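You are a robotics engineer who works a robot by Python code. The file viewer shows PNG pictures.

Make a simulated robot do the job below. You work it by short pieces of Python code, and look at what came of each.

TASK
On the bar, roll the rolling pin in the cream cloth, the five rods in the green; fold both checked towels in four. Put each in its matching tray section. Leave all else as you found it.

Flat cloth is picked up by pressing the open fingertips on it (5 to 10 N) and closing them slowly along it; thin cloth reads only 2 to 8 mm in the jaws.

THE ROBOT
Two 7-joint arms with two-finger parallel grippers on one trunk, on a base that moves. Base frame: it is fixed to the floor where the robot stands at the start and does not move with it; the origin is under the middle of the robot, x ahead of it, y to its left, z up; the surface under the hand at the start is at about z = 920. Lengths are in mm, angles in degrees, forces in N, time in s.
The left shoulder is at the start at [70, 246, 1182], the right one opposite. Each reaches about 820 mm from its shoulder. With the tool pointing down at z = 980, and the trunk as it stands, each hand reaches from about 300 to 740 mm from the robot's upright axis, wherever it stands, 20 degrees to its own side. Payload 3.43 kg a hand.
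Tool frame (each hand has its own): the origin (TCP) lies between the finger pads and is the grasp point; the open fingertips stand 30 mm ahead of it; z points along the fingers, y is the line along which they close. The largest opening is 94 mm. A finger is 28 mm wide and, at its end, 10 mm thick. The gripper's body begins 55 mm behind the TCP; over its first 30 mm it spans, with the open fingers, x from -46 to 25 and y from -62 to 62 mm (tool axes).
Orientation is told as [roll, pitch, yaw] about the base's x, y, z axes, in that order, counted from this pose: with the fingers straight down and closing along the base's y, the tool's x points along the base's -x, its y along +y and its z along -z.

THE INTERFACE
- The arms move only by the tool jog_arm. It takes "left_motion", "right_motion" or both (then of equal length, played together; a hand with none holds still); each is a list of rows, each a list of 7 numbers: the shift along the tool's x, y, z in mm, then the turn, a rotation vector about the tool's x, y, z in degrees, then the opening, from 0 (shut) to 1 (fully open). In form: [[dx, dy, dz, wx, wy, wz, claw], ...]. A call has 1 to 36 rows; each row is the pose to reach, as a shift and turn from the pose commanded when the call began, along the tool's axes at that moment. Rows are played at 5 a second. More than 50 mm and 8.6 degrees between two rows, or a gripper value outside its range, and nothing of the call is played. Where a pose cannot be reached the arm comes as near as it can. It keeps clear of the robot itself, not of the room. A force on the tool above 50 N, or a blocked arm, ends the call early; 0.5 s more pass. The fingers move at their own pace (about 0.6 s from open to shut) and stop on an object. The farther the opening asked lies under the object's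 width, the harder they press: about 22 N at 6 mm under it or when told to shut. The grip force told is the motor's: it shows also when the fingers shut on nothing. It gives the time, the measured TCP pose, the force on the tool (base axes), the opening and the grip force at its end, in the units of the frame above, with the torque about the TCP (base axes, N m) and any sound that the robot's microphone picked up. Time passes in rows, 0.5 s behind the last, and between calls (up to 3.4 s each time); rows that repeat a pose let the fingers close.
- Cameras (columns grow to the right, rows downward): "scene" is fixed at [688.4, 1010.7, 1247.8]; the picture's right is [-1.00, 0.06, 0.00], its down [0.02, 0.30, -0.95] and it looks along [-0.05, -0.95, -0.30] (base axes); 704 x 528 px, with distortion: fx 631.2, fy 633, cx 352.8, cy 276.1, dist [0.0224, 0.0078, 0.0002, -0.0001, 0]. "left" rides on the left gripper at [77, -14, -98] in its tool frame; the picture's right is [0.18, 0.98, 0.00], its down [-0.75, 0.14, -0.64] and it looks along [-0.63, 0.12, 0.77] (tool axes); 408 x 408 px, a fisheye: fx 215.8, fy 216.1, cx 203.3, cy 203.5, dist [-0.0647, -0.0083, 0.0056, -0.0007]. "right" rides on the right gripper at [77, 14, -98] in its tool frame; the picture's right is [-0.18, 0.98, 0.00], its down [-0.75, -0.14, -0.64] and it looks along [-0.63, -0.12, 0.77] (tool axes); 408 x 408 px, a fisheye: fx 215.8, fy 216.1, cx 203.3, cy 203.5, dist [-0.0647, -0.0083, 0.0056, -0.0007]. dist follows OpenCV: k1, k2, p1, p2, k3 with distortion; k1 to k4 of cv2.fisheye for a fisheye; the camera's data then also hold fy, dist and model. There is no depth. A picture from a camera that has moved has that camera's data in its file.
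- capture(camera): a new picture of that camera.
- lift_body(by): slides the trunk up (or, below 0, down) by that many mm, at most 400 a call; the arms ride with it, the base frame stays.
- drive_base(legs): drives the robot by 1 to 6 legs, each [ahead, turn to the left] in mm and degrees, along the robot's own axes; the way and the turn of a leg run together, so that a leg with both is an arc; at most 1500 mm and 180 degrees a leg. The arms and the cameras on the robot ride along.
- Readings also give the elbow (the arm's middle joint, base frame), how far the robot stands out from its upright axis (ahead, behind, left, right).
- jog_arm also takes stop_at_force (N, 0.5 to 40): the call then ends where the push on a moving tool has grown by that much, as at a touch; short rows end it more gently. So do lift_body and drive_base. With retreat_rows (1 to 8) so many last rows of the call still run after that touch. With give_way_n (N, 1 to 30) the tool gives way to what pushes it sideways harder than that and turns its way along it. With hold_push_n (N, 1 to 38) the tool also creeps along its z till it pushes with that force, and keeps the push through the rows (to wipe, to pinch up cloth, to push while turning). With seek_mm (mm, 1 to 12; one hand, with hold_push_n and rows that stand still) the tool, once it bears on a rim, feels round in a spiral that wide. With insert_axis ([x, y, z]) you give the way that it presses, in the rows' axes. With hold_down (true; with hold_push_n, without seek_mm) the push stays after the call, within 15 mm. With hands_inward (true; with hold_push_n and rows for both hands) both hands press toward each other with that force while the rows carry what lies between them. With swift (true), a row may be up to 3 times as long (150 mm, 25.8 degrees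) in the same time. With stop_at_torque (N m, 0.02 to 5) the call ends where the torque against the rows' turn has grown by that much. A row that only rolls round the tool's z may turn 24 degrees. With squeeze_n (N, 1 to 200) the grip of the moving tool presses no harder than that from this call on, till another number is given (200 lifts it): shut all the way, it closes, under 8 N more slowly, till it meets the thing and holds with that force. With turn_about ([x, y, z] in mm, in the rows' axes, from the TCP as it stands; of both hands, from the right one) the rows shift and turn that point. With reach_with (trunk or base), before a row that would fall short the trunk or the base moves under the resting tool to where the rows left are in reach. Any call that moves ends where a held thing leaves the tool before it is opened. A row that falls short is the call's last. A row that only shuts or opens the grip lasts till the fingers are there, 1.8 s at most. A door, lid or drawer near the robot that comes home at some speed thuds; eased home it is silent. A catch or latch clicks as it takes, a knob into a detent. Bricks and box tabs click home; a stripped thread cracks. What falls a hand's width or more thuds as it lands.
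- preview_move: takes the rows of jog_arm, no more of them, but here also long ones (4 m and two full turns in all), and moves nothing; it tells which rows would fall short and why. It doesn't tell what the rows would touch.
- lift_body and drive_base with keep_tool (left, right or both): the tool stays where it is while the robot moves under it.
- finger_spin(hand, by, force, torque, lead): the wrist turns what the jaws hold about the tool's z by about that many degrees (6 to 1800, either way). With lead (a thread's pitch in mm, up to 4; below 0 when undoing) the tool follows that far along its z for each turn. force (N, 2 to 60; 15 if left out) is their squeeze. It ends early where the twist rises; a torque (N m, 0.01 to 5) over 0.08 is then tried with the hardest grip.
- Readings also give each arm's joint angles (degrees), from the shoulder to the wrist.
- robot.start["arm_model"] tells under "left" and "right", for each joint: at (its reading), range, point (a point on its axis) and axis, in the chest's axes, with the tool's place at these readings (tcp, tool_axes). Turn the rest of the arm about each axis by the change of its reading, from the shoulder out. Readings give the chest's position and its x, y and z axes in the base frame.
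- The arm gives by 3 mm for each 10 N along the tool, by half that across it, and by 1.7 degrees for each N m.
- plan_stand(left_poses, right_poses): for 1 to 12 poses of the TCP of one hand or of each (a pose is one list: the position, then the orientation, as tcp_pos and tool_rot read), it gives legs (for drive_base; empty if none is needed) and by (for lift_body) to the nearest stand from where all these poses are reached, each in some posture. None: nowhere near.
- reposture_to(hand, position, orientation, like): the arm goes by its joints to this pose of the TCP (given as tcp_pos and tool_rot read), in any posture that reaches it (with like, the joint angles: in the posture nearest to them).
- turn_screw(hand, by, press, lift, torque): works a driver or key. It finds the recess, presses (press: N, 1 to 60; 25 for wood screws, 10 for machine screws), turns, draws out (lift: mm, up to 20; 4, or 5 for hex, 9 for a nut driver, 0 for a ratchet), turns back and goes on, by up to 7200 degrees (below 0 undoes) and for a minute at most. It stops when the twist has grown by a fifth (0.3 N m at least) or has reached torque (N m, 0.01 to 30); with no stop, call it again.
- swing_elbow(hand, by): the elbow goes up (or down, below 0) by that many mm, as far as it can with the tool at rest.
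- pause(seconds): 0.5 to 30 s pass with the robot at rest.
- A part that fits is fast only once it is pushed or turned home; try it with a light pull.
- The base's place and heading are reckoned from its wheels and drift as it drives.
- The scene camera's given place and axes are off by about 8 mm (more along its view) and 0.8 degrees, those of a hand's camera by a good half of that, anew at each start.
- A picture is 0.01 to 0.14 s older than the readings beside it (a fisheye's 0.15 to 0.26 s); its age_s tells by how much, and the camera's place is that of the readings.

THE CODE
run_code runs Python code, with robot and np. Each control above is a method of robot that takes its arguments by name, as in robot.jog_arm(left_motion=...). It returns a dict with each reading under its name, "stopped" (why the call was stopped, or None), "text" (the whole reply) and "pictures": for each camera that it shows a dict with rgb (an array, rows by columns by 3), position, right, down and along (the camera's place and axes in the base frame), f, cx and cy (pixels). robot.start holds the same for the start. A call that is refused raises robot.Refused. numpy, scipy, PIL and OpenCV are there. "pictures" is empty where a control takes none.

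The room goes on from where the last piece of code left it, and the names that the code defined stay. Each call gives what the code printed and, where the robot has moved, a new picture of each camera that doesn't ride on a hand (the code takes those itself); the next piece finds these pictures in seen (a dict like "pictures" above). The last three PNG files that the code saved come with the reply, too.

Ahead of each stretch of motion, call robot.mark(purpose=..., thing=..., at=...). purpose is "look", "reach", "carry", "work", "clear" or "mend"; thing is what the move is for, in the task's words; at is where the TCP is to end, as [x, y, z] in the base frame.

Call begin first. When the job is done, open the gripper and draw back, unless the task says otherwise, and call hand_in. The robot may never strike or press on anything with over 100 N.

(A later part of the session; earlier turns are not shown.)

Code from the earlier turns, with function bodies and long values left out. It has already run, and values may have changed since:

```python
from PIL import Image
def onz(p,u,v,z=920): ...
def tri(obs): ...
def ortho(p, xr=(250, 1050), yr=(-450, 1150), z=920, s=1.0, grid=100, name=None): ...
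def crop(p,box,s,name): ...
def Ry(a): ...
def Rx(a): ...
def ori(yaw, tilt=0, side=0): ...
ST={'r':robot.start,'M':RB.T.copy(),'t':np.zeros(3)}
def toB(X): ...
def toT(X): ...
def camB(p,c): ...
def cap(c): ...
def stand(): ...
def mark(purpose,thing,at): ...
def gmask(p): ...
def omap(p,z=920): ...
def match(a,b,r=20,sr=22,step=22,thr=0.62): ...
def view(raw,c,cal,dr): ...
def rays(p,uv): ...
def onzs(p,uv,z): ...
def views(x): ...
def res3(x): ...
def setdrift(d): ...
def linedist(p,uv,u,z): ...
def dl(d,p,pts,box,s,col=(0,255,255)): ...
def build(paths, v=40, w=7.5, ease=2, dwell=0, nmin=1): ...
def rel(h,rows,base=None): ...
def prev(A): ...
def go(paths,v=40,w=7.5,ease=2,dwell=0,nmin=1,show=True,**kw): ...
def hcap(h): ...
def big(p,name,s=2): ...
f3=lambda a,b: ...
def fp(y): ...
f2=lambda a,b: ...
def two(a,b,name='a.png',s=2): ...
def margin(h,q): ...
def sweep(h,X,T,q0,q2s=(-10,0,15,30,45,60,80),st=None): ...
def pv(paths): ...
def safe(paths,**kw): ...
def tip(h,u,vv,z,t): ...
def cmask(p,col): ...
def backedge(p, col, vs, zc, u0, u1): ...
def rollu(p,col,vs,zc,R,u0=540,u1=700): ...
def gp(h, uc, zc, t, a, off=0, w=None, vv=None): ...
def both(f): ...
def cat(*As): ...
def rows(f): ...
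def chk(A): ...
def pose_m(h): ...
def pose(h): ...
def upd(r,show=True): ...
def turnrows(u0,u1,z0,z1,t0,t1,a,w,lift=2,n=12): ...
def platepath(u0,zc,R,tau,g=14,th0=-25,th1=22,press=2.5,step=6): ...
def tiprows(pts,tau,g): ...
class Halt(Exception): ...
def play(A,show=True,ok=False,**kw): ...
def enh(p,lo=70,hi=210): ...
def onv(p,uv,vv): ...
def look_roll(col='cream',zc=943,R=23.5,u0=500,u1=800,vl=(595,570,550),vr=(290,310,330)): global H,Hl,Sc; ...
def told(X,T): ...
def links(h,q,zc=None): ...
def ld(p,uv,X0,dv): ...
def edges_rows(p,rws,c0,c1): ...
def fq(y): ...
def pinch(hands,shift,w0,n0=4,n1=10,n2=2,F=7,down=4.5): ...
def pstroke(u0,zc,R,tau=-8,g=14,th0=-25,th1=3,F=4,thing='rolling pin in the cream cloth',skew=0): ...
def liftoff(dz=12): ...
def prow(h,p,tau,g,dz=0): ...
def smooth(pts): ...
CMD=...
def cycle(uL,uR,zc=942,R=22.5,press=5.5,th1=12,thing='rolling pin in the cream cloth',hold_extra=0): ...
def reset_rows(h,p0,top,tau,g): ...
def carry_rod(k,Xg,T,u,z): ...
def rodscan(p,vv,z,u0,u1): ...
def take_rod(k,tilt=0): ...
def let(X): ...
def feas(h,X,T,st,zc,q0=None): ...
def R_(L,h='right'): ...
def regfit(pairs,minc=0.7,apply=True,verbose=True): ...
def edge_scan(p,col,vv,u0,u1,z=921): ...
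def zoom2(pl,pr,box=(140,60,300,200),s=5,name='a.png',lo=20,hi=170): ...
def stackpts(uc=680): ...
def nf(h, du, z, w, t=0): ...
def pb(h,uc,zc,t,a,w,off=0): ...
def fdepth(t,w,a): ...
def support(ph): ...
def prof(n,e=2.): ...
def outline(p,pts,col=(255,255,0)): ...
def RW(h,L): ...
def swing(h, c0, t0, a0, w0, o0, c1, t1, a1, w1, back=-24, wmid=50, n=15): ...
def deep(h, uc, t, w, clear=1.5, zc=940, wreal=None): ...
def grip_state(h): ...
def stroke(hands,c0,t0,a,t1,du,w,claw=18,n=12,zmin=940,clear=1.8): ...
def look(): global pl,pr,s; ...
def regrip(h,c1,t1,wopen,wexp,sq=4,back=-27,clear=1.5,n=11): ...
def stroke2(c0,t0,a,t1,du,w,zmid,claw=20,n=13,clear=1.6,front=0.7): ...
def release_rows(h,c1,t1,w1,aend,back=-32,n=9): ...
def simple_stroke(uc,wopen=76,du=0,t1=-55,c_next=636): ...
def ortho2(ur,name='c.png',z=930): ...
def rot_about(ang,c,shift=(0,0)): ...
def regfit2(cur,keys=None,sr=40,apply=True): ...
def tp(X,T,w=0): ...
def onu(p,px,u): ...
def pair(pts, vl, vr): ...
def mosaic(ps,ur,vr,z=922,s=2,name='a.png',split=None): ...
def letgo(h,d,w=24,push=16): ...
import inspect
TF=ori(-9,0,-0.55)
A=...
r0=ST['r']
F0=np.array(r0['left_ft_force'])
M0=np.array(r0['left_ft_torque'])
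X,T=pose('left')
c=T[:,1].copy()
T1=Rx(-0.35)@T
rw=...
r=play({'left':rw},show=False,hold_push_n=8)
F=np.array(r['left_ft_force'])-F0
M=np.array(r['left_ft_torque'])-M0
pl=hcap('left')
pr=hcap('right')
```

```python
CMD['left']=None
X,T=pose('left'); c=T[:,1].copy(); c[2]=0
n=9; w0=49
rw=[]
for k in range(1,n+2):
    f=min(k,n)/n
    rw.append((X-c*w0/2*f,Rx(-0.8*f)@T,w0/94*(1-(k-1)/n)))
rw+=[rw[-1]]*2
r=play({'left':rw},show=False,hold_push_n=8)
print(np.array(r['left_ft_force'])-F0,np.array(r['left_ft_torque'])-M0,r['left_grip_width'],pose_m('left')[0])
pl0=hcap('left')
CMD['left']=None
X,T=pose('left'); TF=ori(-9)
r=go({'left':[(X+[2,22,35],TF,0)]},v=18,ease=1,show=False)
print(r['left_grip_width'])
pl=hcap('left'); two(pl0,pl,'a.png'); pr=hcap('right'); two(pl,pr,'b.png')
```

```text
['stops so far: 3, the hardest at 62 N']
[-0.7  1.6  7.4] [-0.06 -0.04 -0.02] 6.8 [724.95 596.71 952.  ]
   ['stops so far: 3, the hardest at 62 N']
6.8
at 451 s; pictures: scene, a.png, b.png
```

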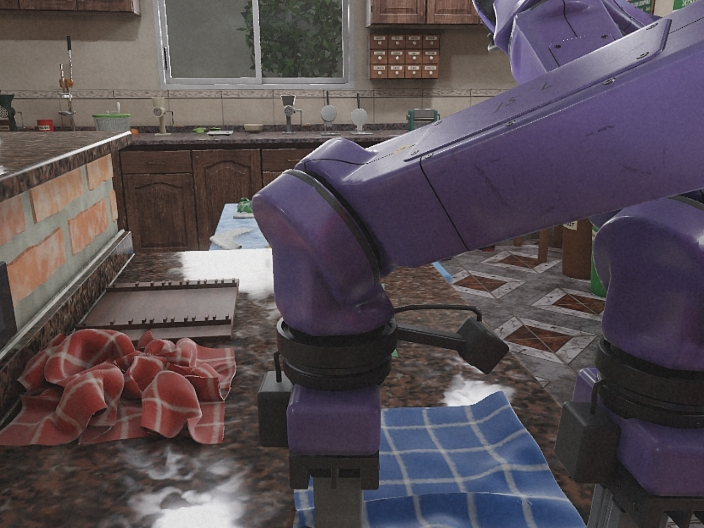

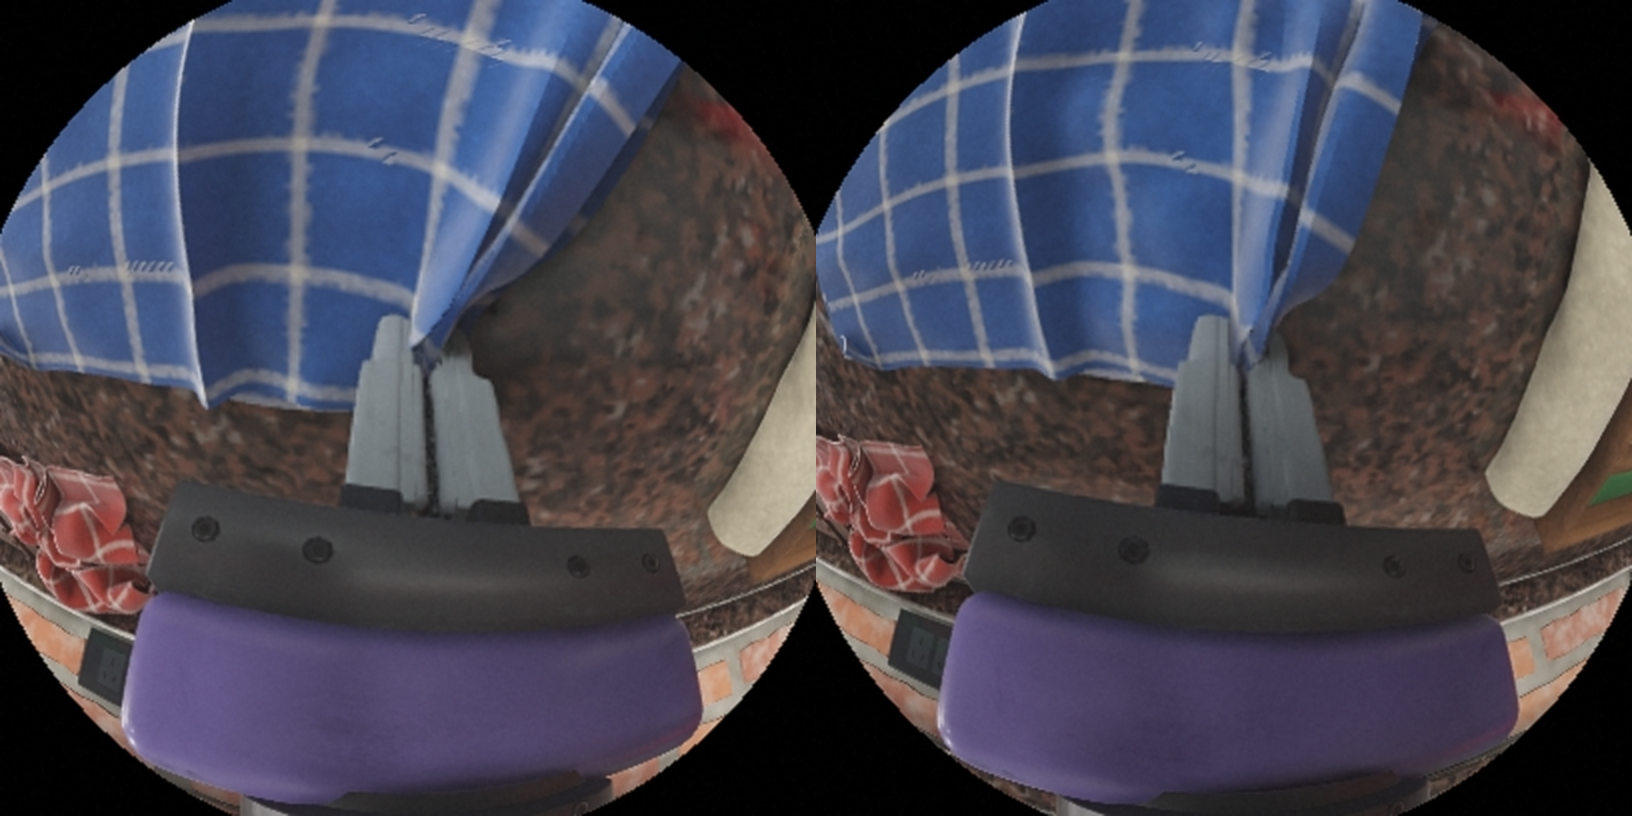

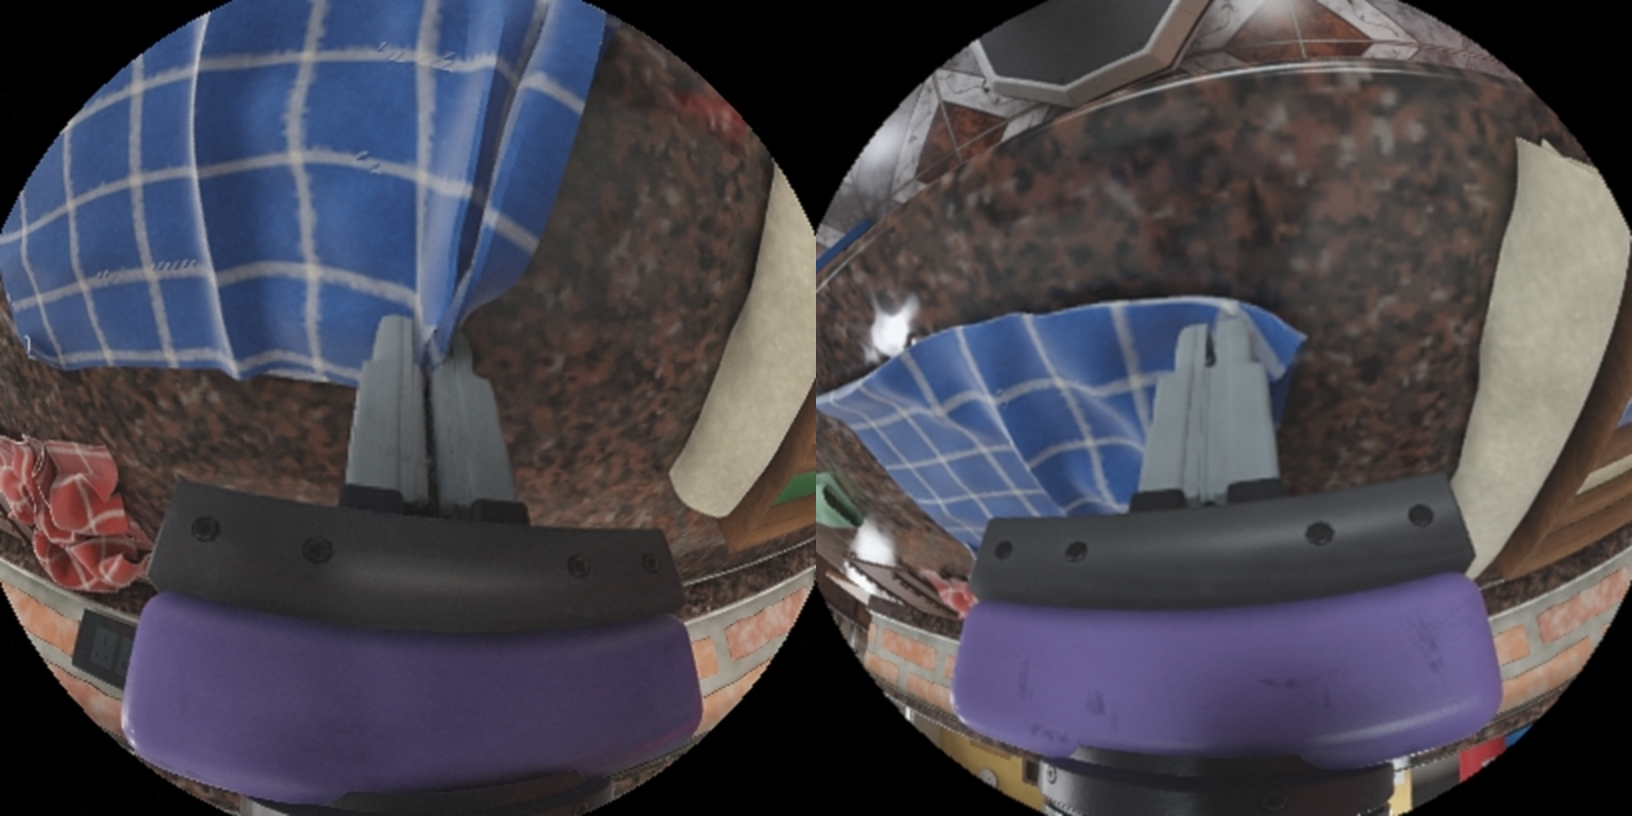

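```python
pl=hcap('left');pr=hcap('right')
mosaic([pl,pr],(480,820),(300,800),z=923,s=2,name='b.png')
print(pose('left')[0],pose('right')[0])
for tl,sl,tr,sr in [(-25,0,-10,20),(-30,0,-15,20),(-35,5,-20,20),(-25,10,-20,25)]:
    P={'left':[tp((732,680,1070),ori(-5,tl*0.5,sl*0.5),0),tp((735,750,1195),ori(0,tl,sl),0)],
       'right':[tp((560,700,1080),ori(-1,tr*0.6,sr*0.5),0),tp((560,750,1220),ori(0,tr,sr),0)]}
    A=build(P,v=30); print(tl,sl,tr,sr,len(A['left']),prev(A))
print(ori(0,0,20)[:,2])
```

```text
[726.65 618.14 983.4 ] [560.86 659.39 971.3 ]
-25 0 -10 20 12 every row is in reach
-30 0 -15 20 12 every row is in reach
-35 5 -20 20 12 every row is in reach
-25 10 -20 25 12 every row is in reach
[ 0.    0.34 -0.94]
at 451 s; pictures: scene, b.png
```

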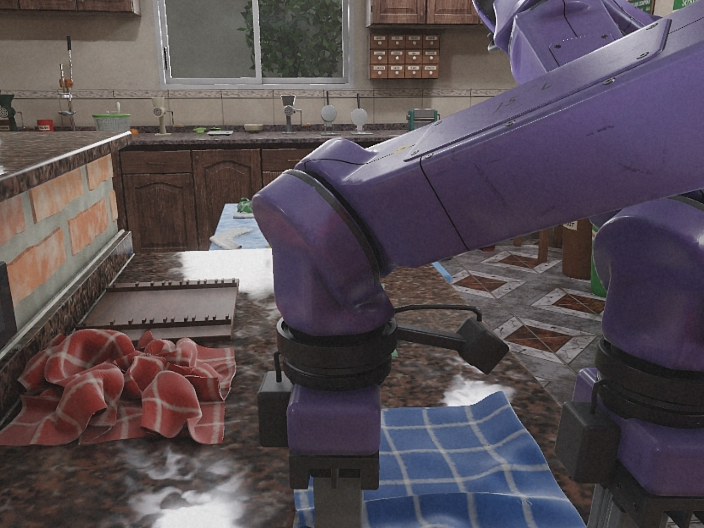

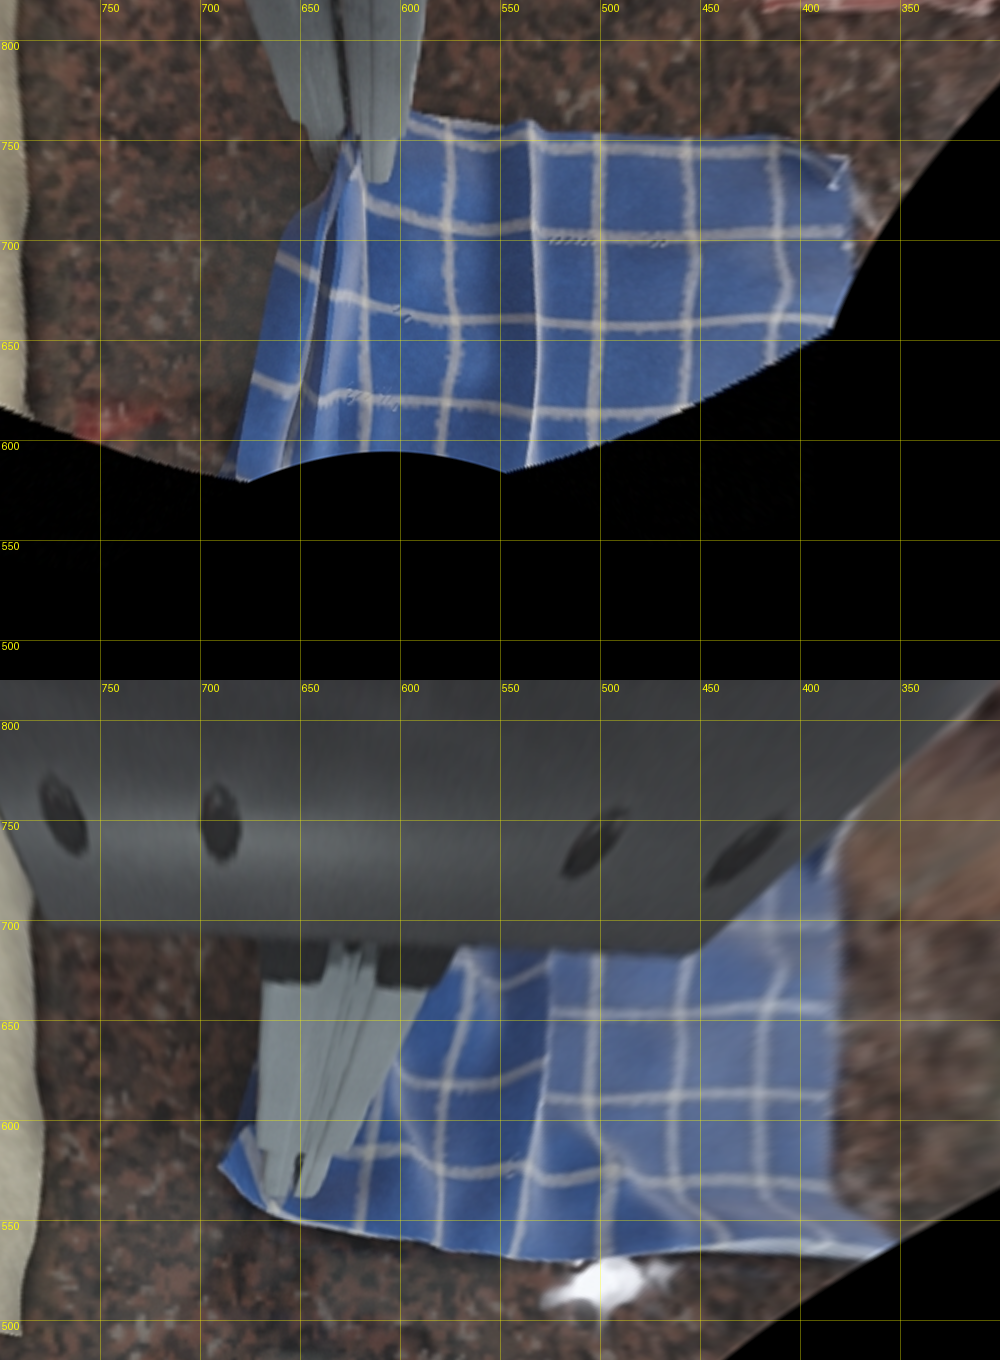

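```python
tl,sl,tr,sr=-22,0,-10,18
P={'left':[tp((732,670,1075),ori(-5,tl*0.5,0),0),tp((735,715,1175),ori(-1,tl*0.9,0),0),tp((735,745,1195),ori(0,tl,sl),0)],
   'right':[tp((560,695,1085),ori(-1,tr*0.7,sr*0.5),0),tp((560,718,1200),ori(0,tr,sr*0.9),0),tp((560,745,1222),ori(0,tr,sr),0)]}
A=build(P,v=[30,24,10],ease=2); print(len(A['left']))
if chk(A):
    mark('work','blue checked towel',P['left'][-1][0])
    r=play(A,show=False); print(r['left_grip_width'],r['right_grip_width'],r['left_joint angles'],r['right_joint angles'])
    pl=hcap('left');pr=hcap('right'); two(pl,pr,'a.png')
```

```text
16
   ['stops so far: 3, the hardest at 62 N']
6.8 1.8 [132.6, 43.5, 60.3, 94.7, -48.7, -85.7, 62.6] [131.0, -11.7, 80.3, 71.0, -31.5, -82.1, 109.5]
at 454 s; pictures: scene, a.png
```

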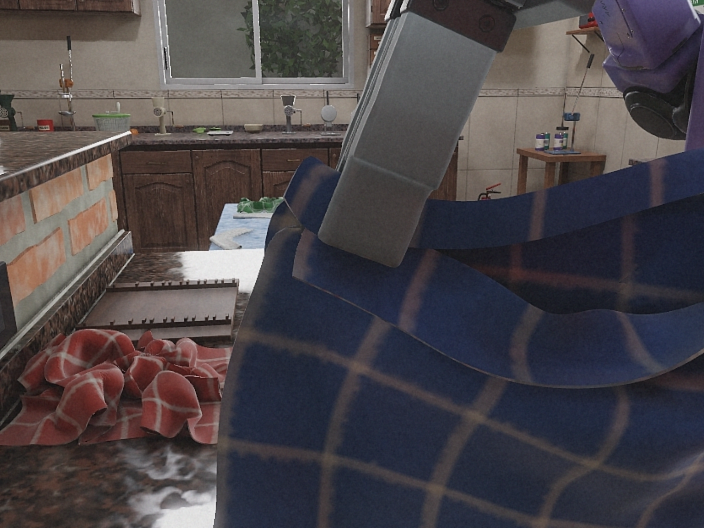

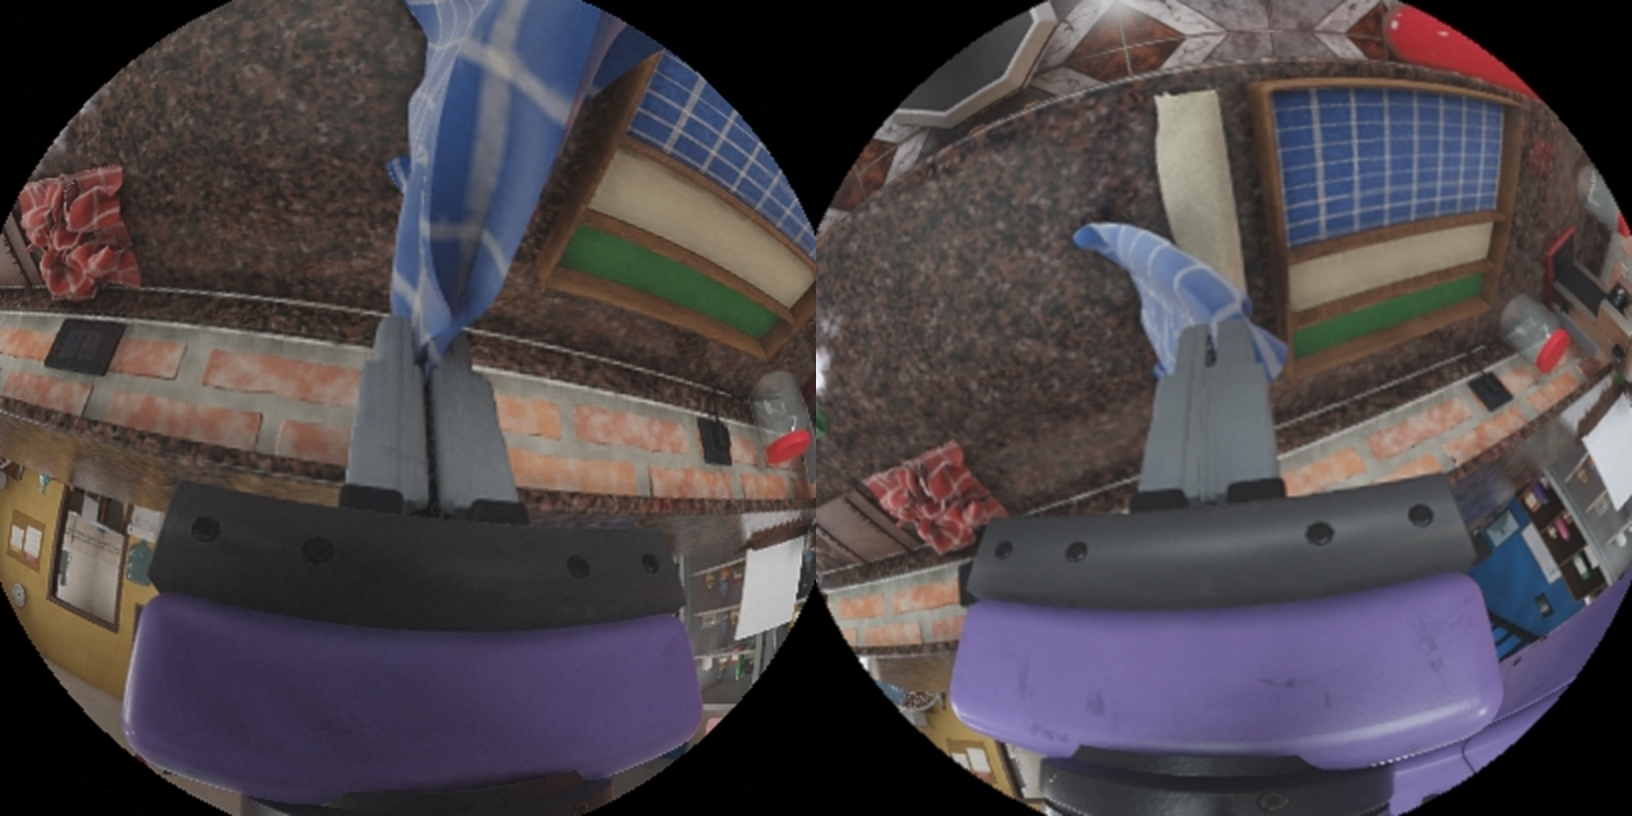

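```python
pl=hcap('left');pr=hcap('right');ps=cap('scene')
crop(pl,(150,0,330,200),6,'a.png');crop(pr,(100,70,280,220),6,'b.png'); Image.fromarray(ps['rgb']).save('c.png')
print(pl['position'],pr['position'],ST['r']['time_s'])
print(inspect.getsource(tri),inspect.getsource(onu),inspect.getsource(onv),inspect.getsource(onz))
```

```text
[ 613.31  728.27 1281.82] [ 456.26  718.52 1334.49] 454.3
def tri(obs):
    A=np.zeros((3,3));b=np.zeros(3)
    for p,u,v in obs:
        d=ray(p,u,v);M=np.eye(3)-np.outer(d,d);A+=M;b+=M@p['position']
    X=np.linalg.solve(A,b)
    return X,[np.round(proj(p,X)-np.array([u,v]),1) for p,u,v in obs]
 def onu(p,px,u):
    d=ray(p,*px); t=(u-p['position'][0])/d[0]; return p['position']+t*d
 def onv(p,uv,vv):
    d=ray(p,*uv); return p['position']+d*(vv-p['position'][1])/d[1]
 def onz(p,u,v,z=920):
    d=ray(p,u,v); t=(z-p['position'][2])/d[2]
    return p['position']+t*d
at 455 s; pictures: a.png, b.png, c.png
```

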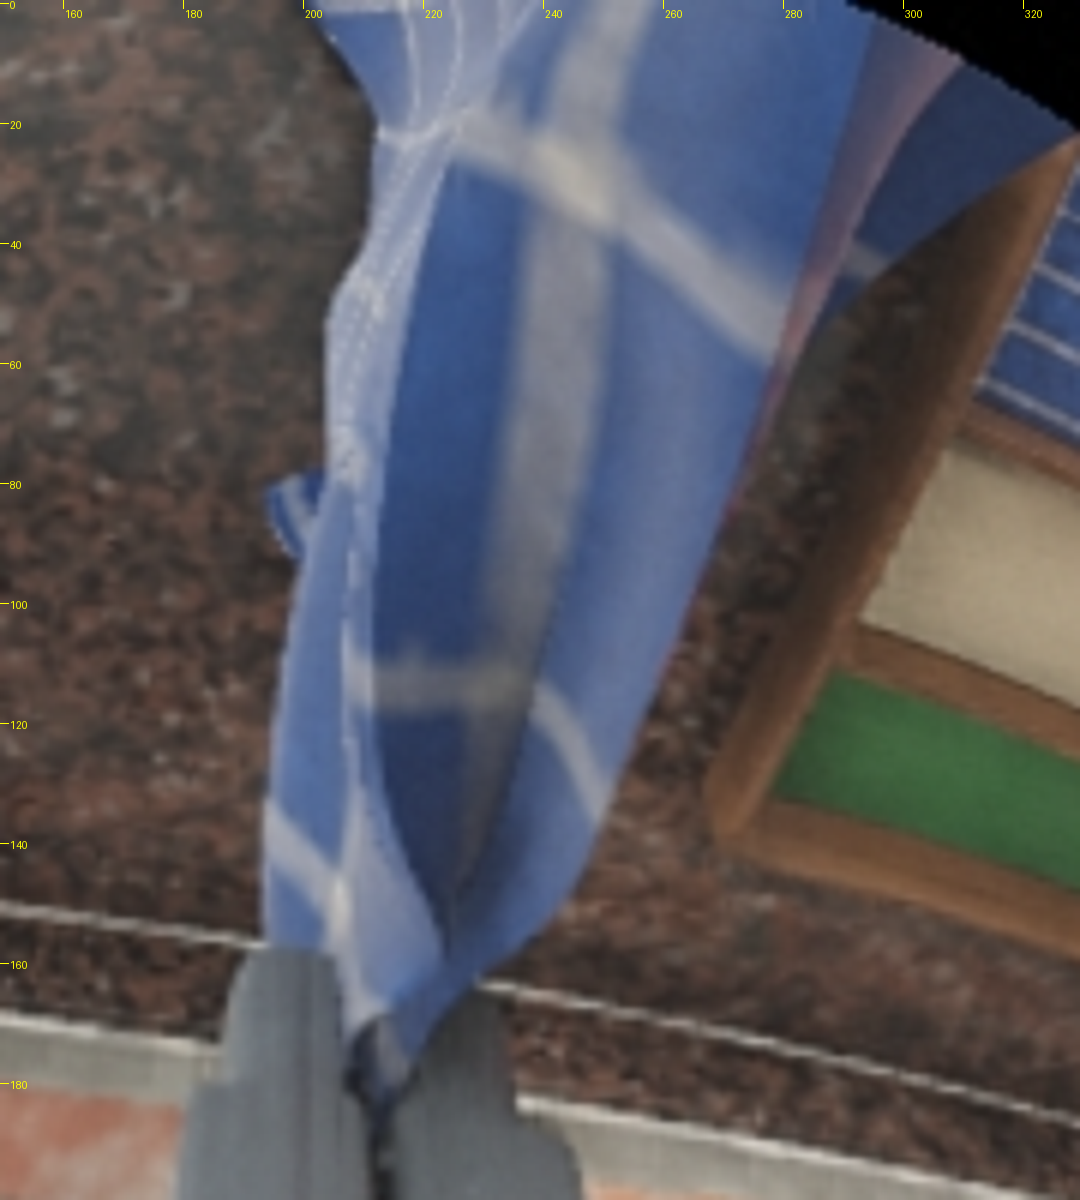

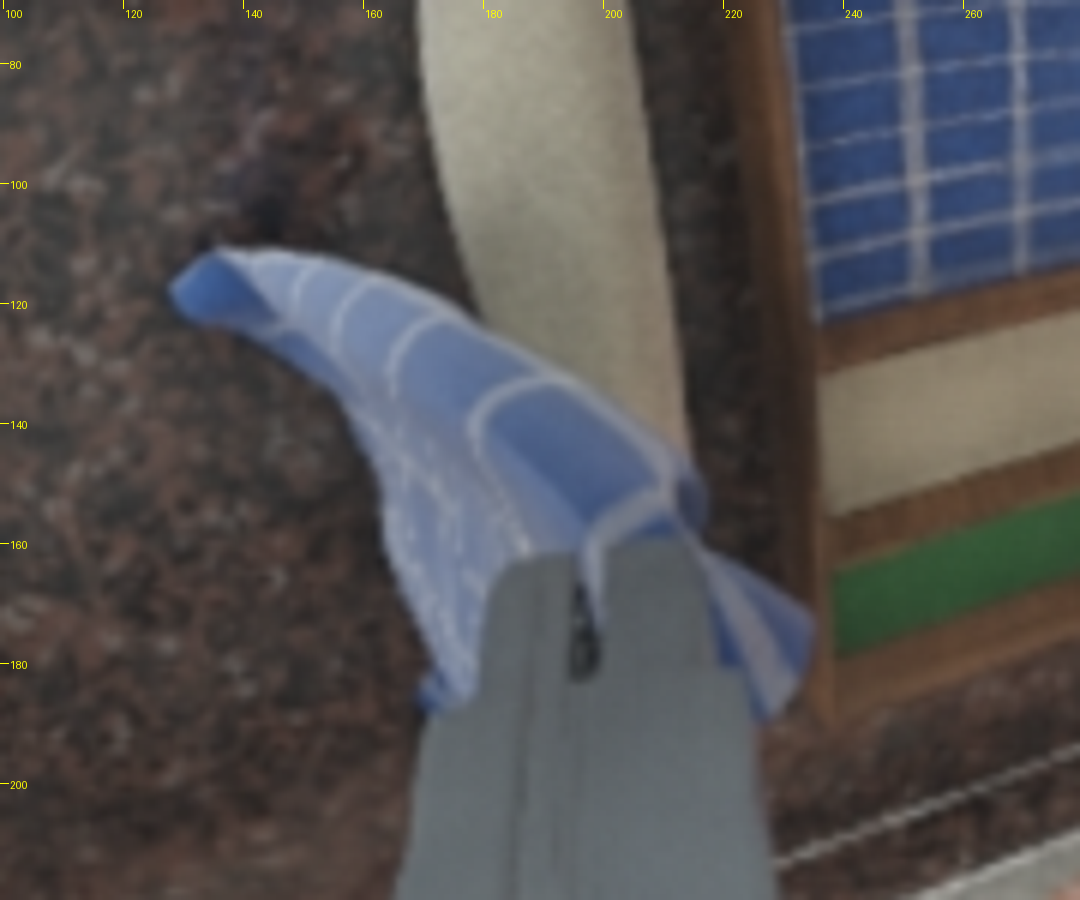

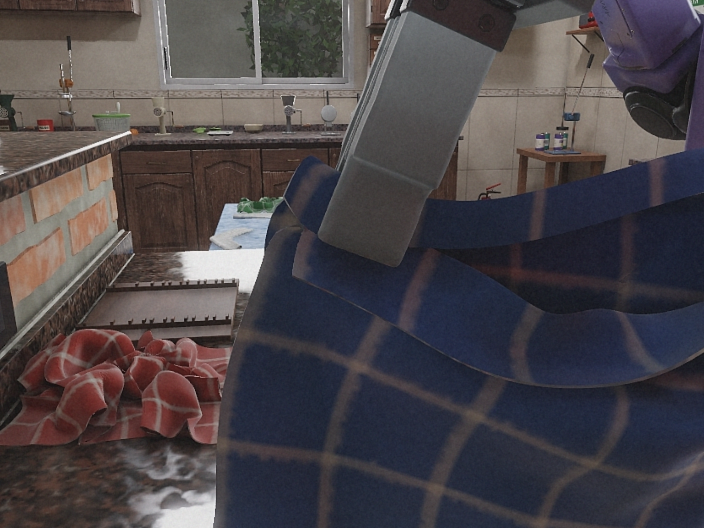

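```python
print(tri([(pl,194,81),(pr,169.5,186)]))
tn=np.array([560,745,1222.]); tf=np.array([735,745,1195.])
for z in (930,945,960,975):
    a=onz(pr,128,118,z); b=onz(pr,136,111,z); c=onz(pl,194,81,z); print(z,a,np.linalg.norm(a-tn),b,c,np.linalg.norm(c-tf))
# stripe points of bottom edge in left cam
for px in [(205,5),(212,22),(204,50),(204,75)]: print(px,onz(pl,*px,950))
for px in [(145,125),(157,137),(163,160),(170,177)]: print(px,onz(pr,*px,950))
ortho(pr,(440,1000),(500,1400),z=922,s=1.5,grid=50,name='a.png')
```

```text
(array([788.71, 723.03, 968.39]), [array([0.2, 0. ]), array([-0.1,  0. ])])
930 [612.52 685.32 930.  ] 302.628489116338 [603.92 704.58 930.  ] [810.24 722.04 930.  ] 276.42938927604223
945 [606.73 686.56 945.  ] 286.9293417169011 [598.45 705.1  945.  ] [801.84 722.3  945.  ] 259.7751682711367
960 [600.94 687.79 960.  ] 271.28044460580173 [592.97 705.62 960.  ] [793.45 722.57 960.  ] 243.19580392966685
975 [595.14 689.02 975.  ] 255.69102425998327 [587.49 706.13 975.  ] [785.05 722.83 975.  ] 226.7077198765505
(205, 5) [648.35 713.81 950.  ]
(212, 22) [678.25 729.58 950.  ]
(204, 50) [733.53 727.82 950.  ]
(204, 75) [783.07 736.83 950.  ]
(145, 125) [631.86 713.68 950.  ]
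(157, 137) [666.91 729.45 950.  ]
(163, 160) [726.66 727.55 950.  ]
(170, 177) [779.14 731.23 950.  ]
at 455 s; pictures: a.png
```

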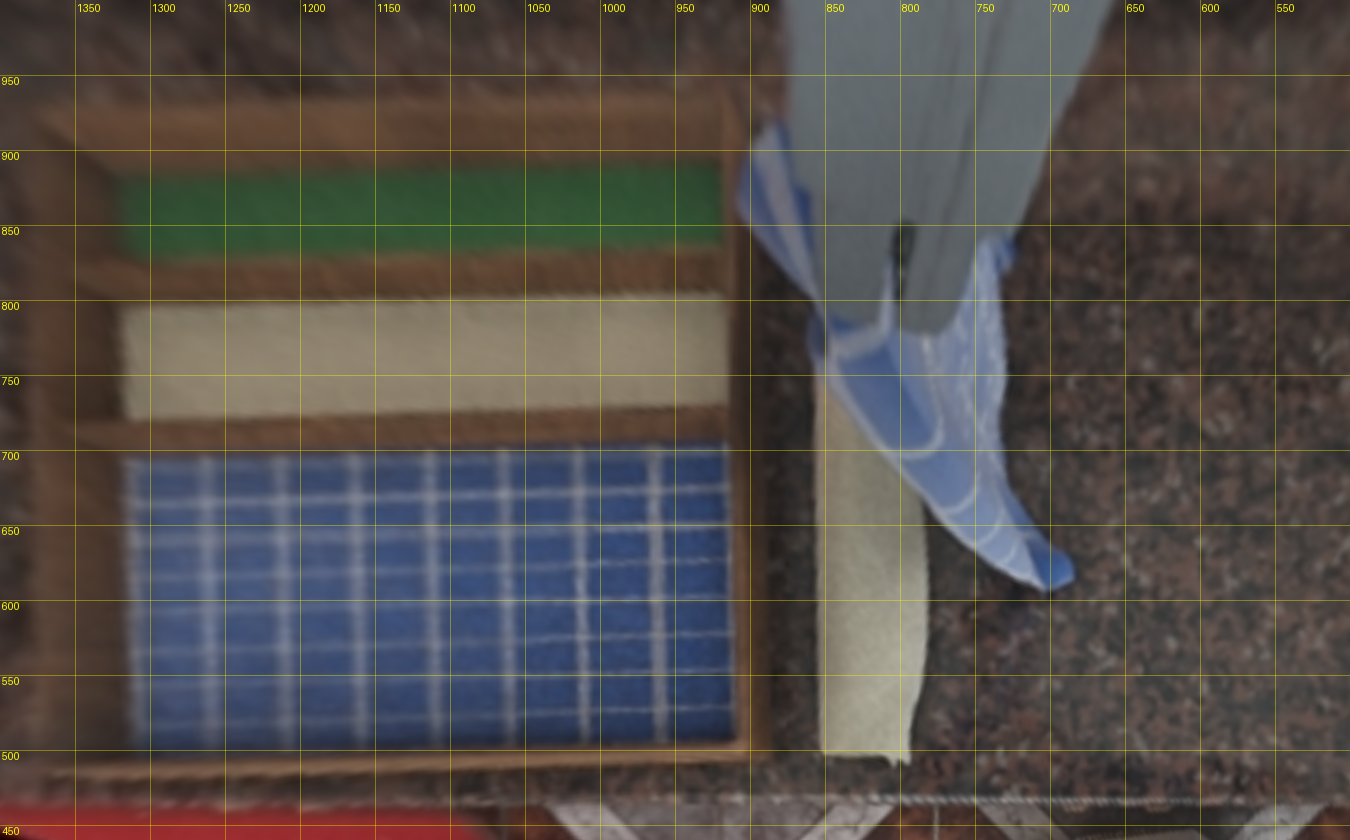

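```python
P={'left':[tp((735,778,1191),ori(0,-22,0),0),tp((735,765,1168),ori(0,-20,0),0),tp((735,725,1157),ori(0,-18,0),0),tp((735,680,1124),ori(0,-14,0),0),tp((735,600,1030),ori(0,-3,0),0)],
   'right':[tp((559,803,1229),ori(0,-10,22),0),tp((559,783,1207),ori(0,-10,20),0),tp((559,730,1196),ori(0,-9,16),0),tp((559,680,1164),ori(0,-8,12),0),tp((559,600,1070),ori(0,-6,4),0)]}
A=build(P,v=[13,12,16,20,22],ease=2); print(len(A['left']))
if chk(A):
    mark('work','blue checked towel',P['left'][-1][0])
    r=play(A,show=False); print(r['left_grip_width'],r['right_grip_width'])
    pl=hcap('left');pr=hcap('right'); two(pl,pr,'a.png')
    mosaic([pl,pr],(480,850),(480,880),z=923,s=2.5,name='b.png')
```

```text
21
NOT PLAYED: right hand would fall short: row 4, 5, 6 (row 4: the arm would meet the robot's body; short by 10.0 mm and 1.0 degrees; another posture of the arm reaches the last pose; with reach_with the robot looks for a place from which the rows are in reach)
at 455 s; pictures: scene
```

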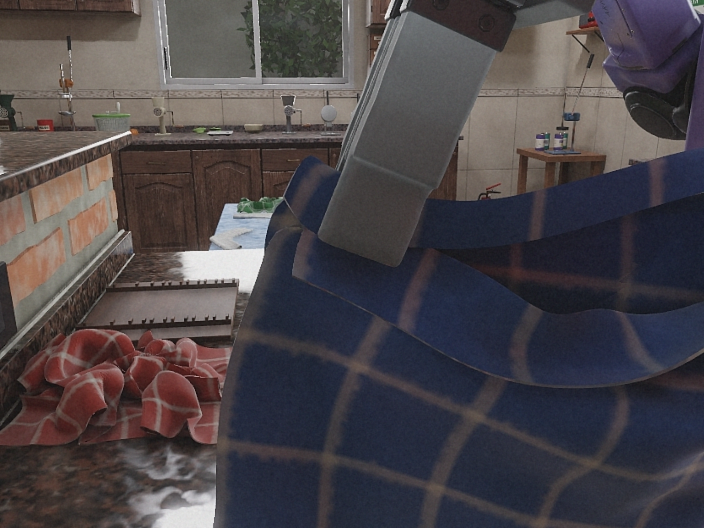

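```python
def PP(vn,sr,tr):
    return {'left':[tp((735,778,1191),ori(0,-22,0),0),tp((735,765,1168),ori(0,-20,0),0),tp((735,725,1157),ori(0,-18,0),0),tp((735,680,1124),ori(0,-14,0),0),tp((735,600,1030),ori(0,-3,0),0)],
   'right':[tp((559,vn,1229),ori(0,tr,sr),0),tp((559,vn-18,1207),ori(0,tr,sr-2),0),tp((559,730,1196),ori(0,-9,18),0),tp((559,680,1164),ori(0,-8,12),0),tp((559,600,1070),ori(0,-6,4),0)]}
for vn,sr,tr in [(803,28,-10),(803,32,-10),(795,26,-10),(790,24,-10),(795,26,-15)]:
    A=build(PP(vn,sr,tr),v=[13,12,16,20,22],ease=2); print(vn,sr,tr,prev(A)[:150])
```

```text
803 28 -10 every row is in reach
803 32 -10 every row is in reach
795 26 -10 every row is in reach
790 24 -10 every row is in reach
795 26 -15 every row is in reach
at 455 s; pictures: scene
```

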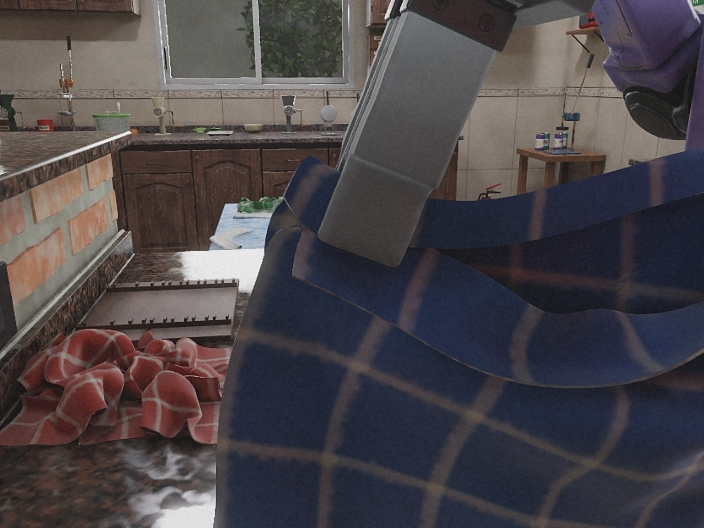

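```python
P=PP(800,29,-10)
A=build(P,v=[13,12,16,20,22],ease=2); print(len(A['left']))
if chk(A):
    mark('work','blue checked towel',P['left'][-1][0])
    r=play(A,show=False); print(r['left_grip_width'],r['right_grip_width'])
    pl=hcap('left');pr=hcap('right'); two(pl,pr,'a.png')
    mosaic([pl,pr],(480,850),(480,880),z=923,s=2.5,name='b.png')
```

```text
20
   ['stops so far: 3, the hardest at 62 N']
6.8 1.8
at 459 s; pictures: scene, a.png, b.png
```

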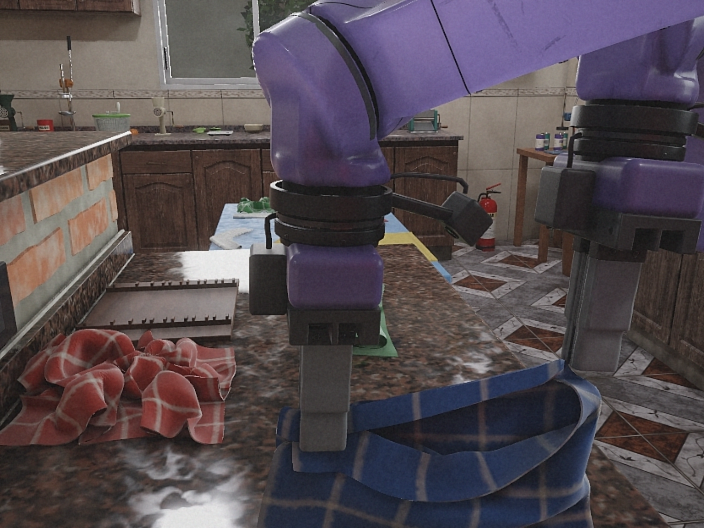

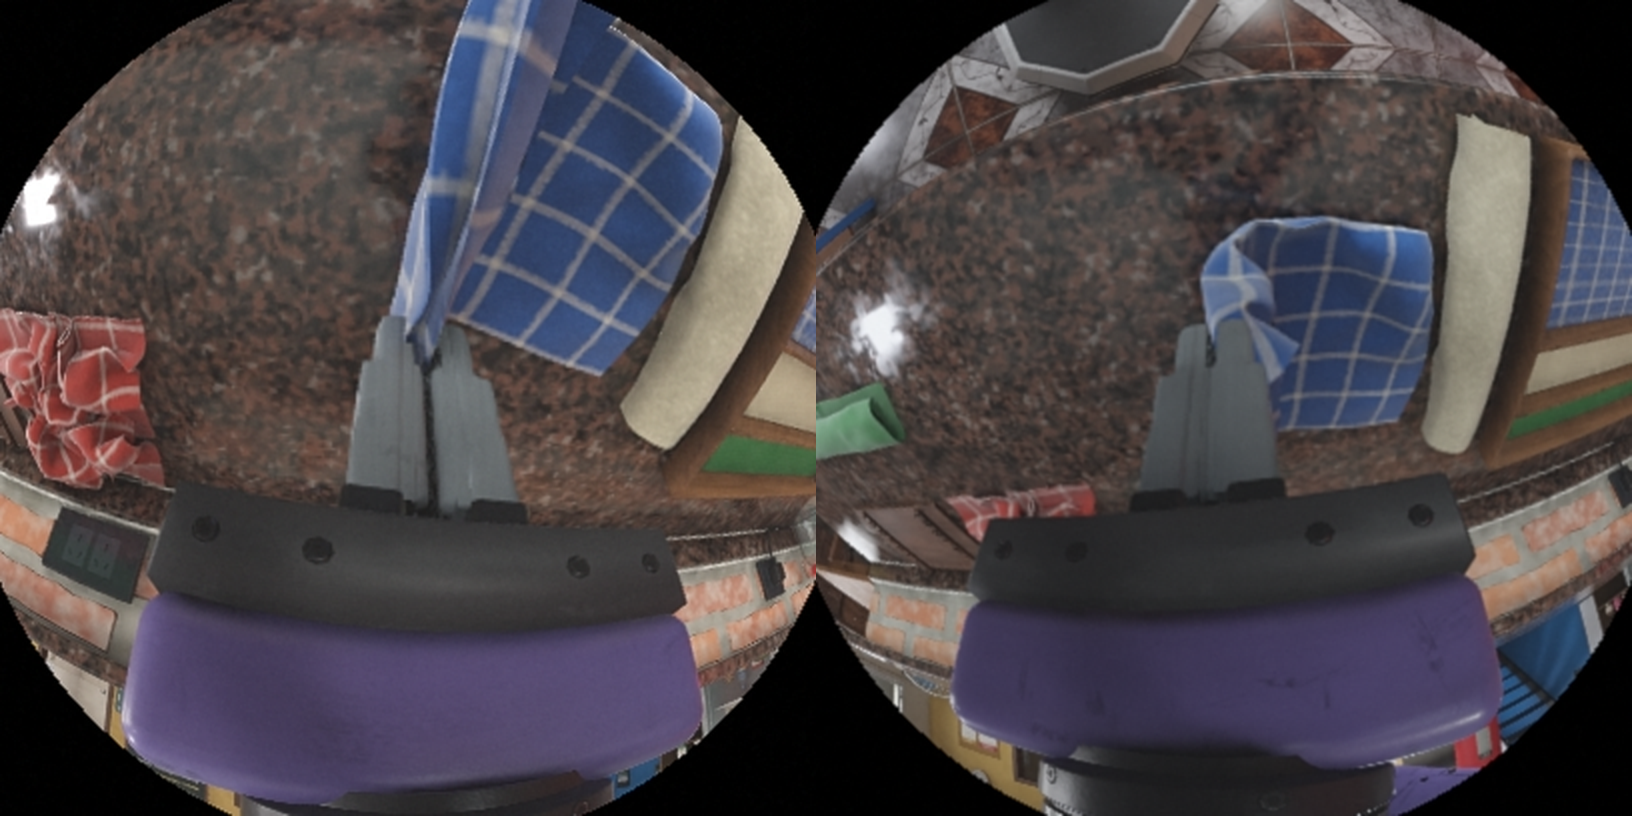

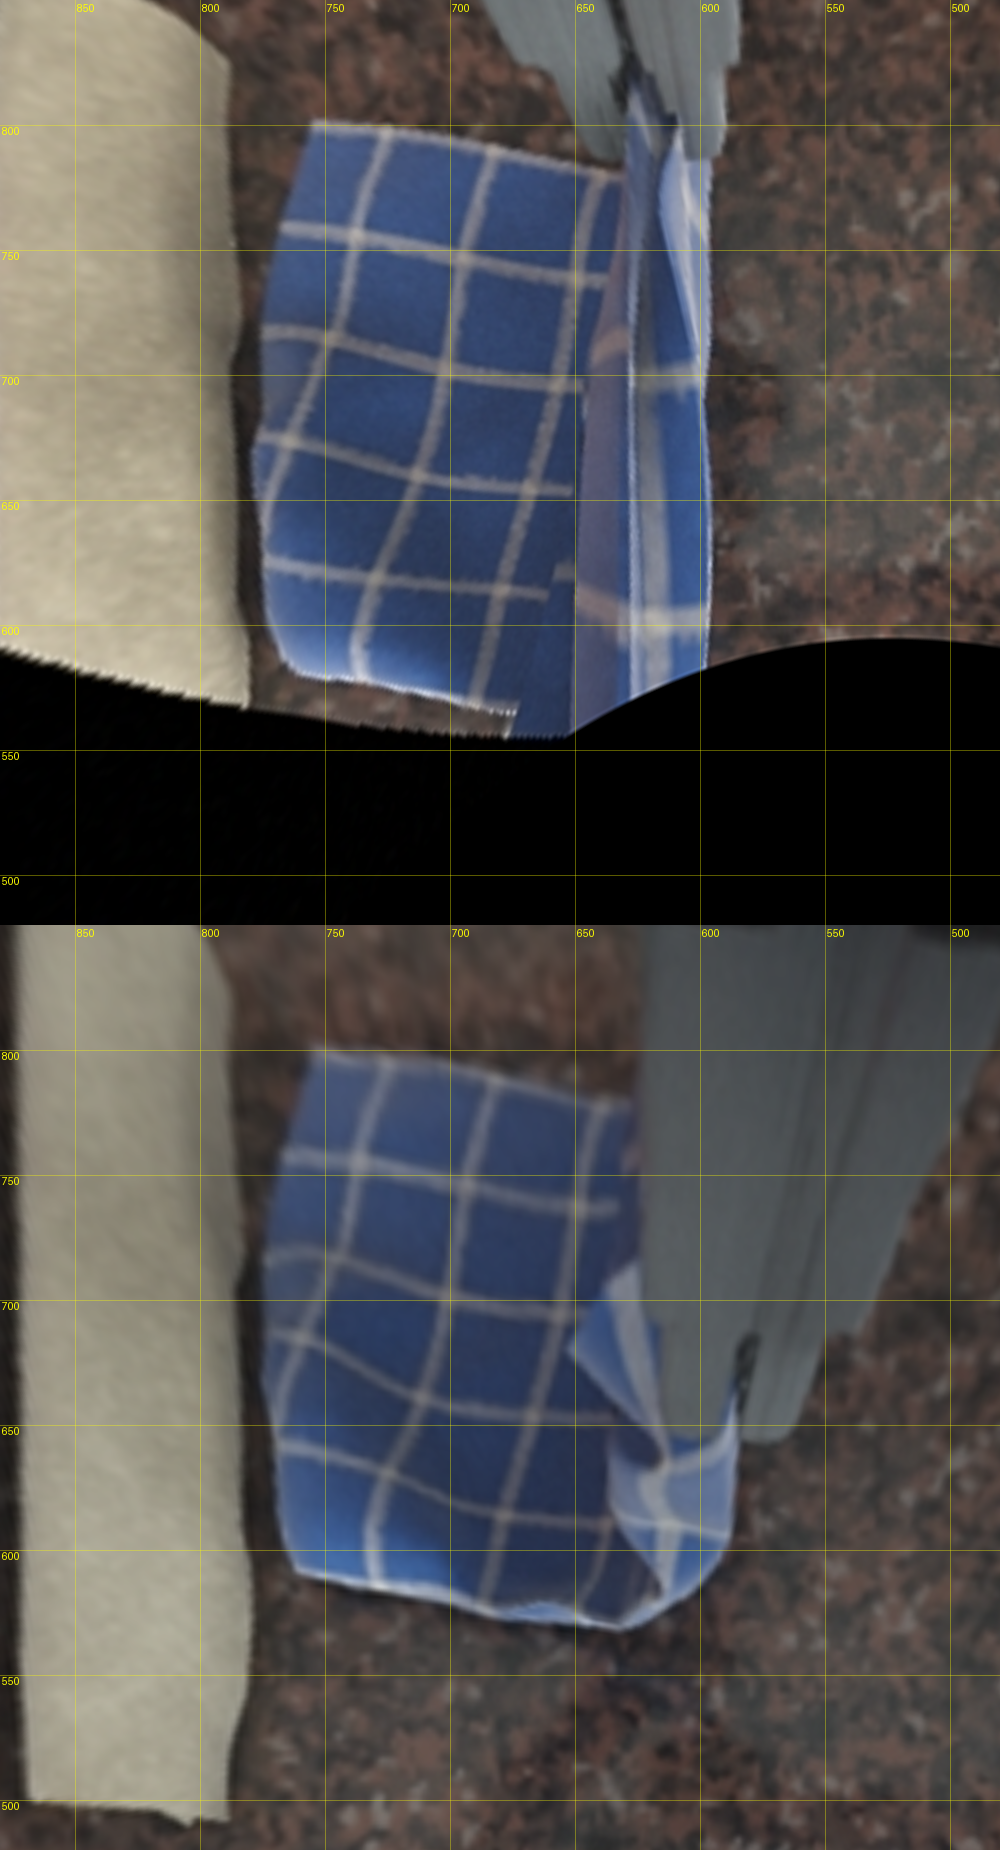

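```python
P={'left':[tp((748,548,1035),ori(0,-4,0),0)],'right':[tp((572,512,1078),ori(0,-6,0),0)]}
A=build(P,v=16,ease=2); print(len(A['left']))
if chk(A):
    mark('mend','blue checked towel',P['left'][-1][0])
    r=play(A,show=False); print(r['left_grip_width'],r['right_grip_width'])
    pl=hcap('left');pr=hcap('right'); two(pl,pr,'a.png')
    mosaic([pl,pr],(480,850),(480,880),z=923,s=2.5,name='b.png')
```

```text
8
   ['stops so far: 3, the hardest at 62 N']
6.8 1.8
at 462 s; pictures: scene, a.png, b.png
```

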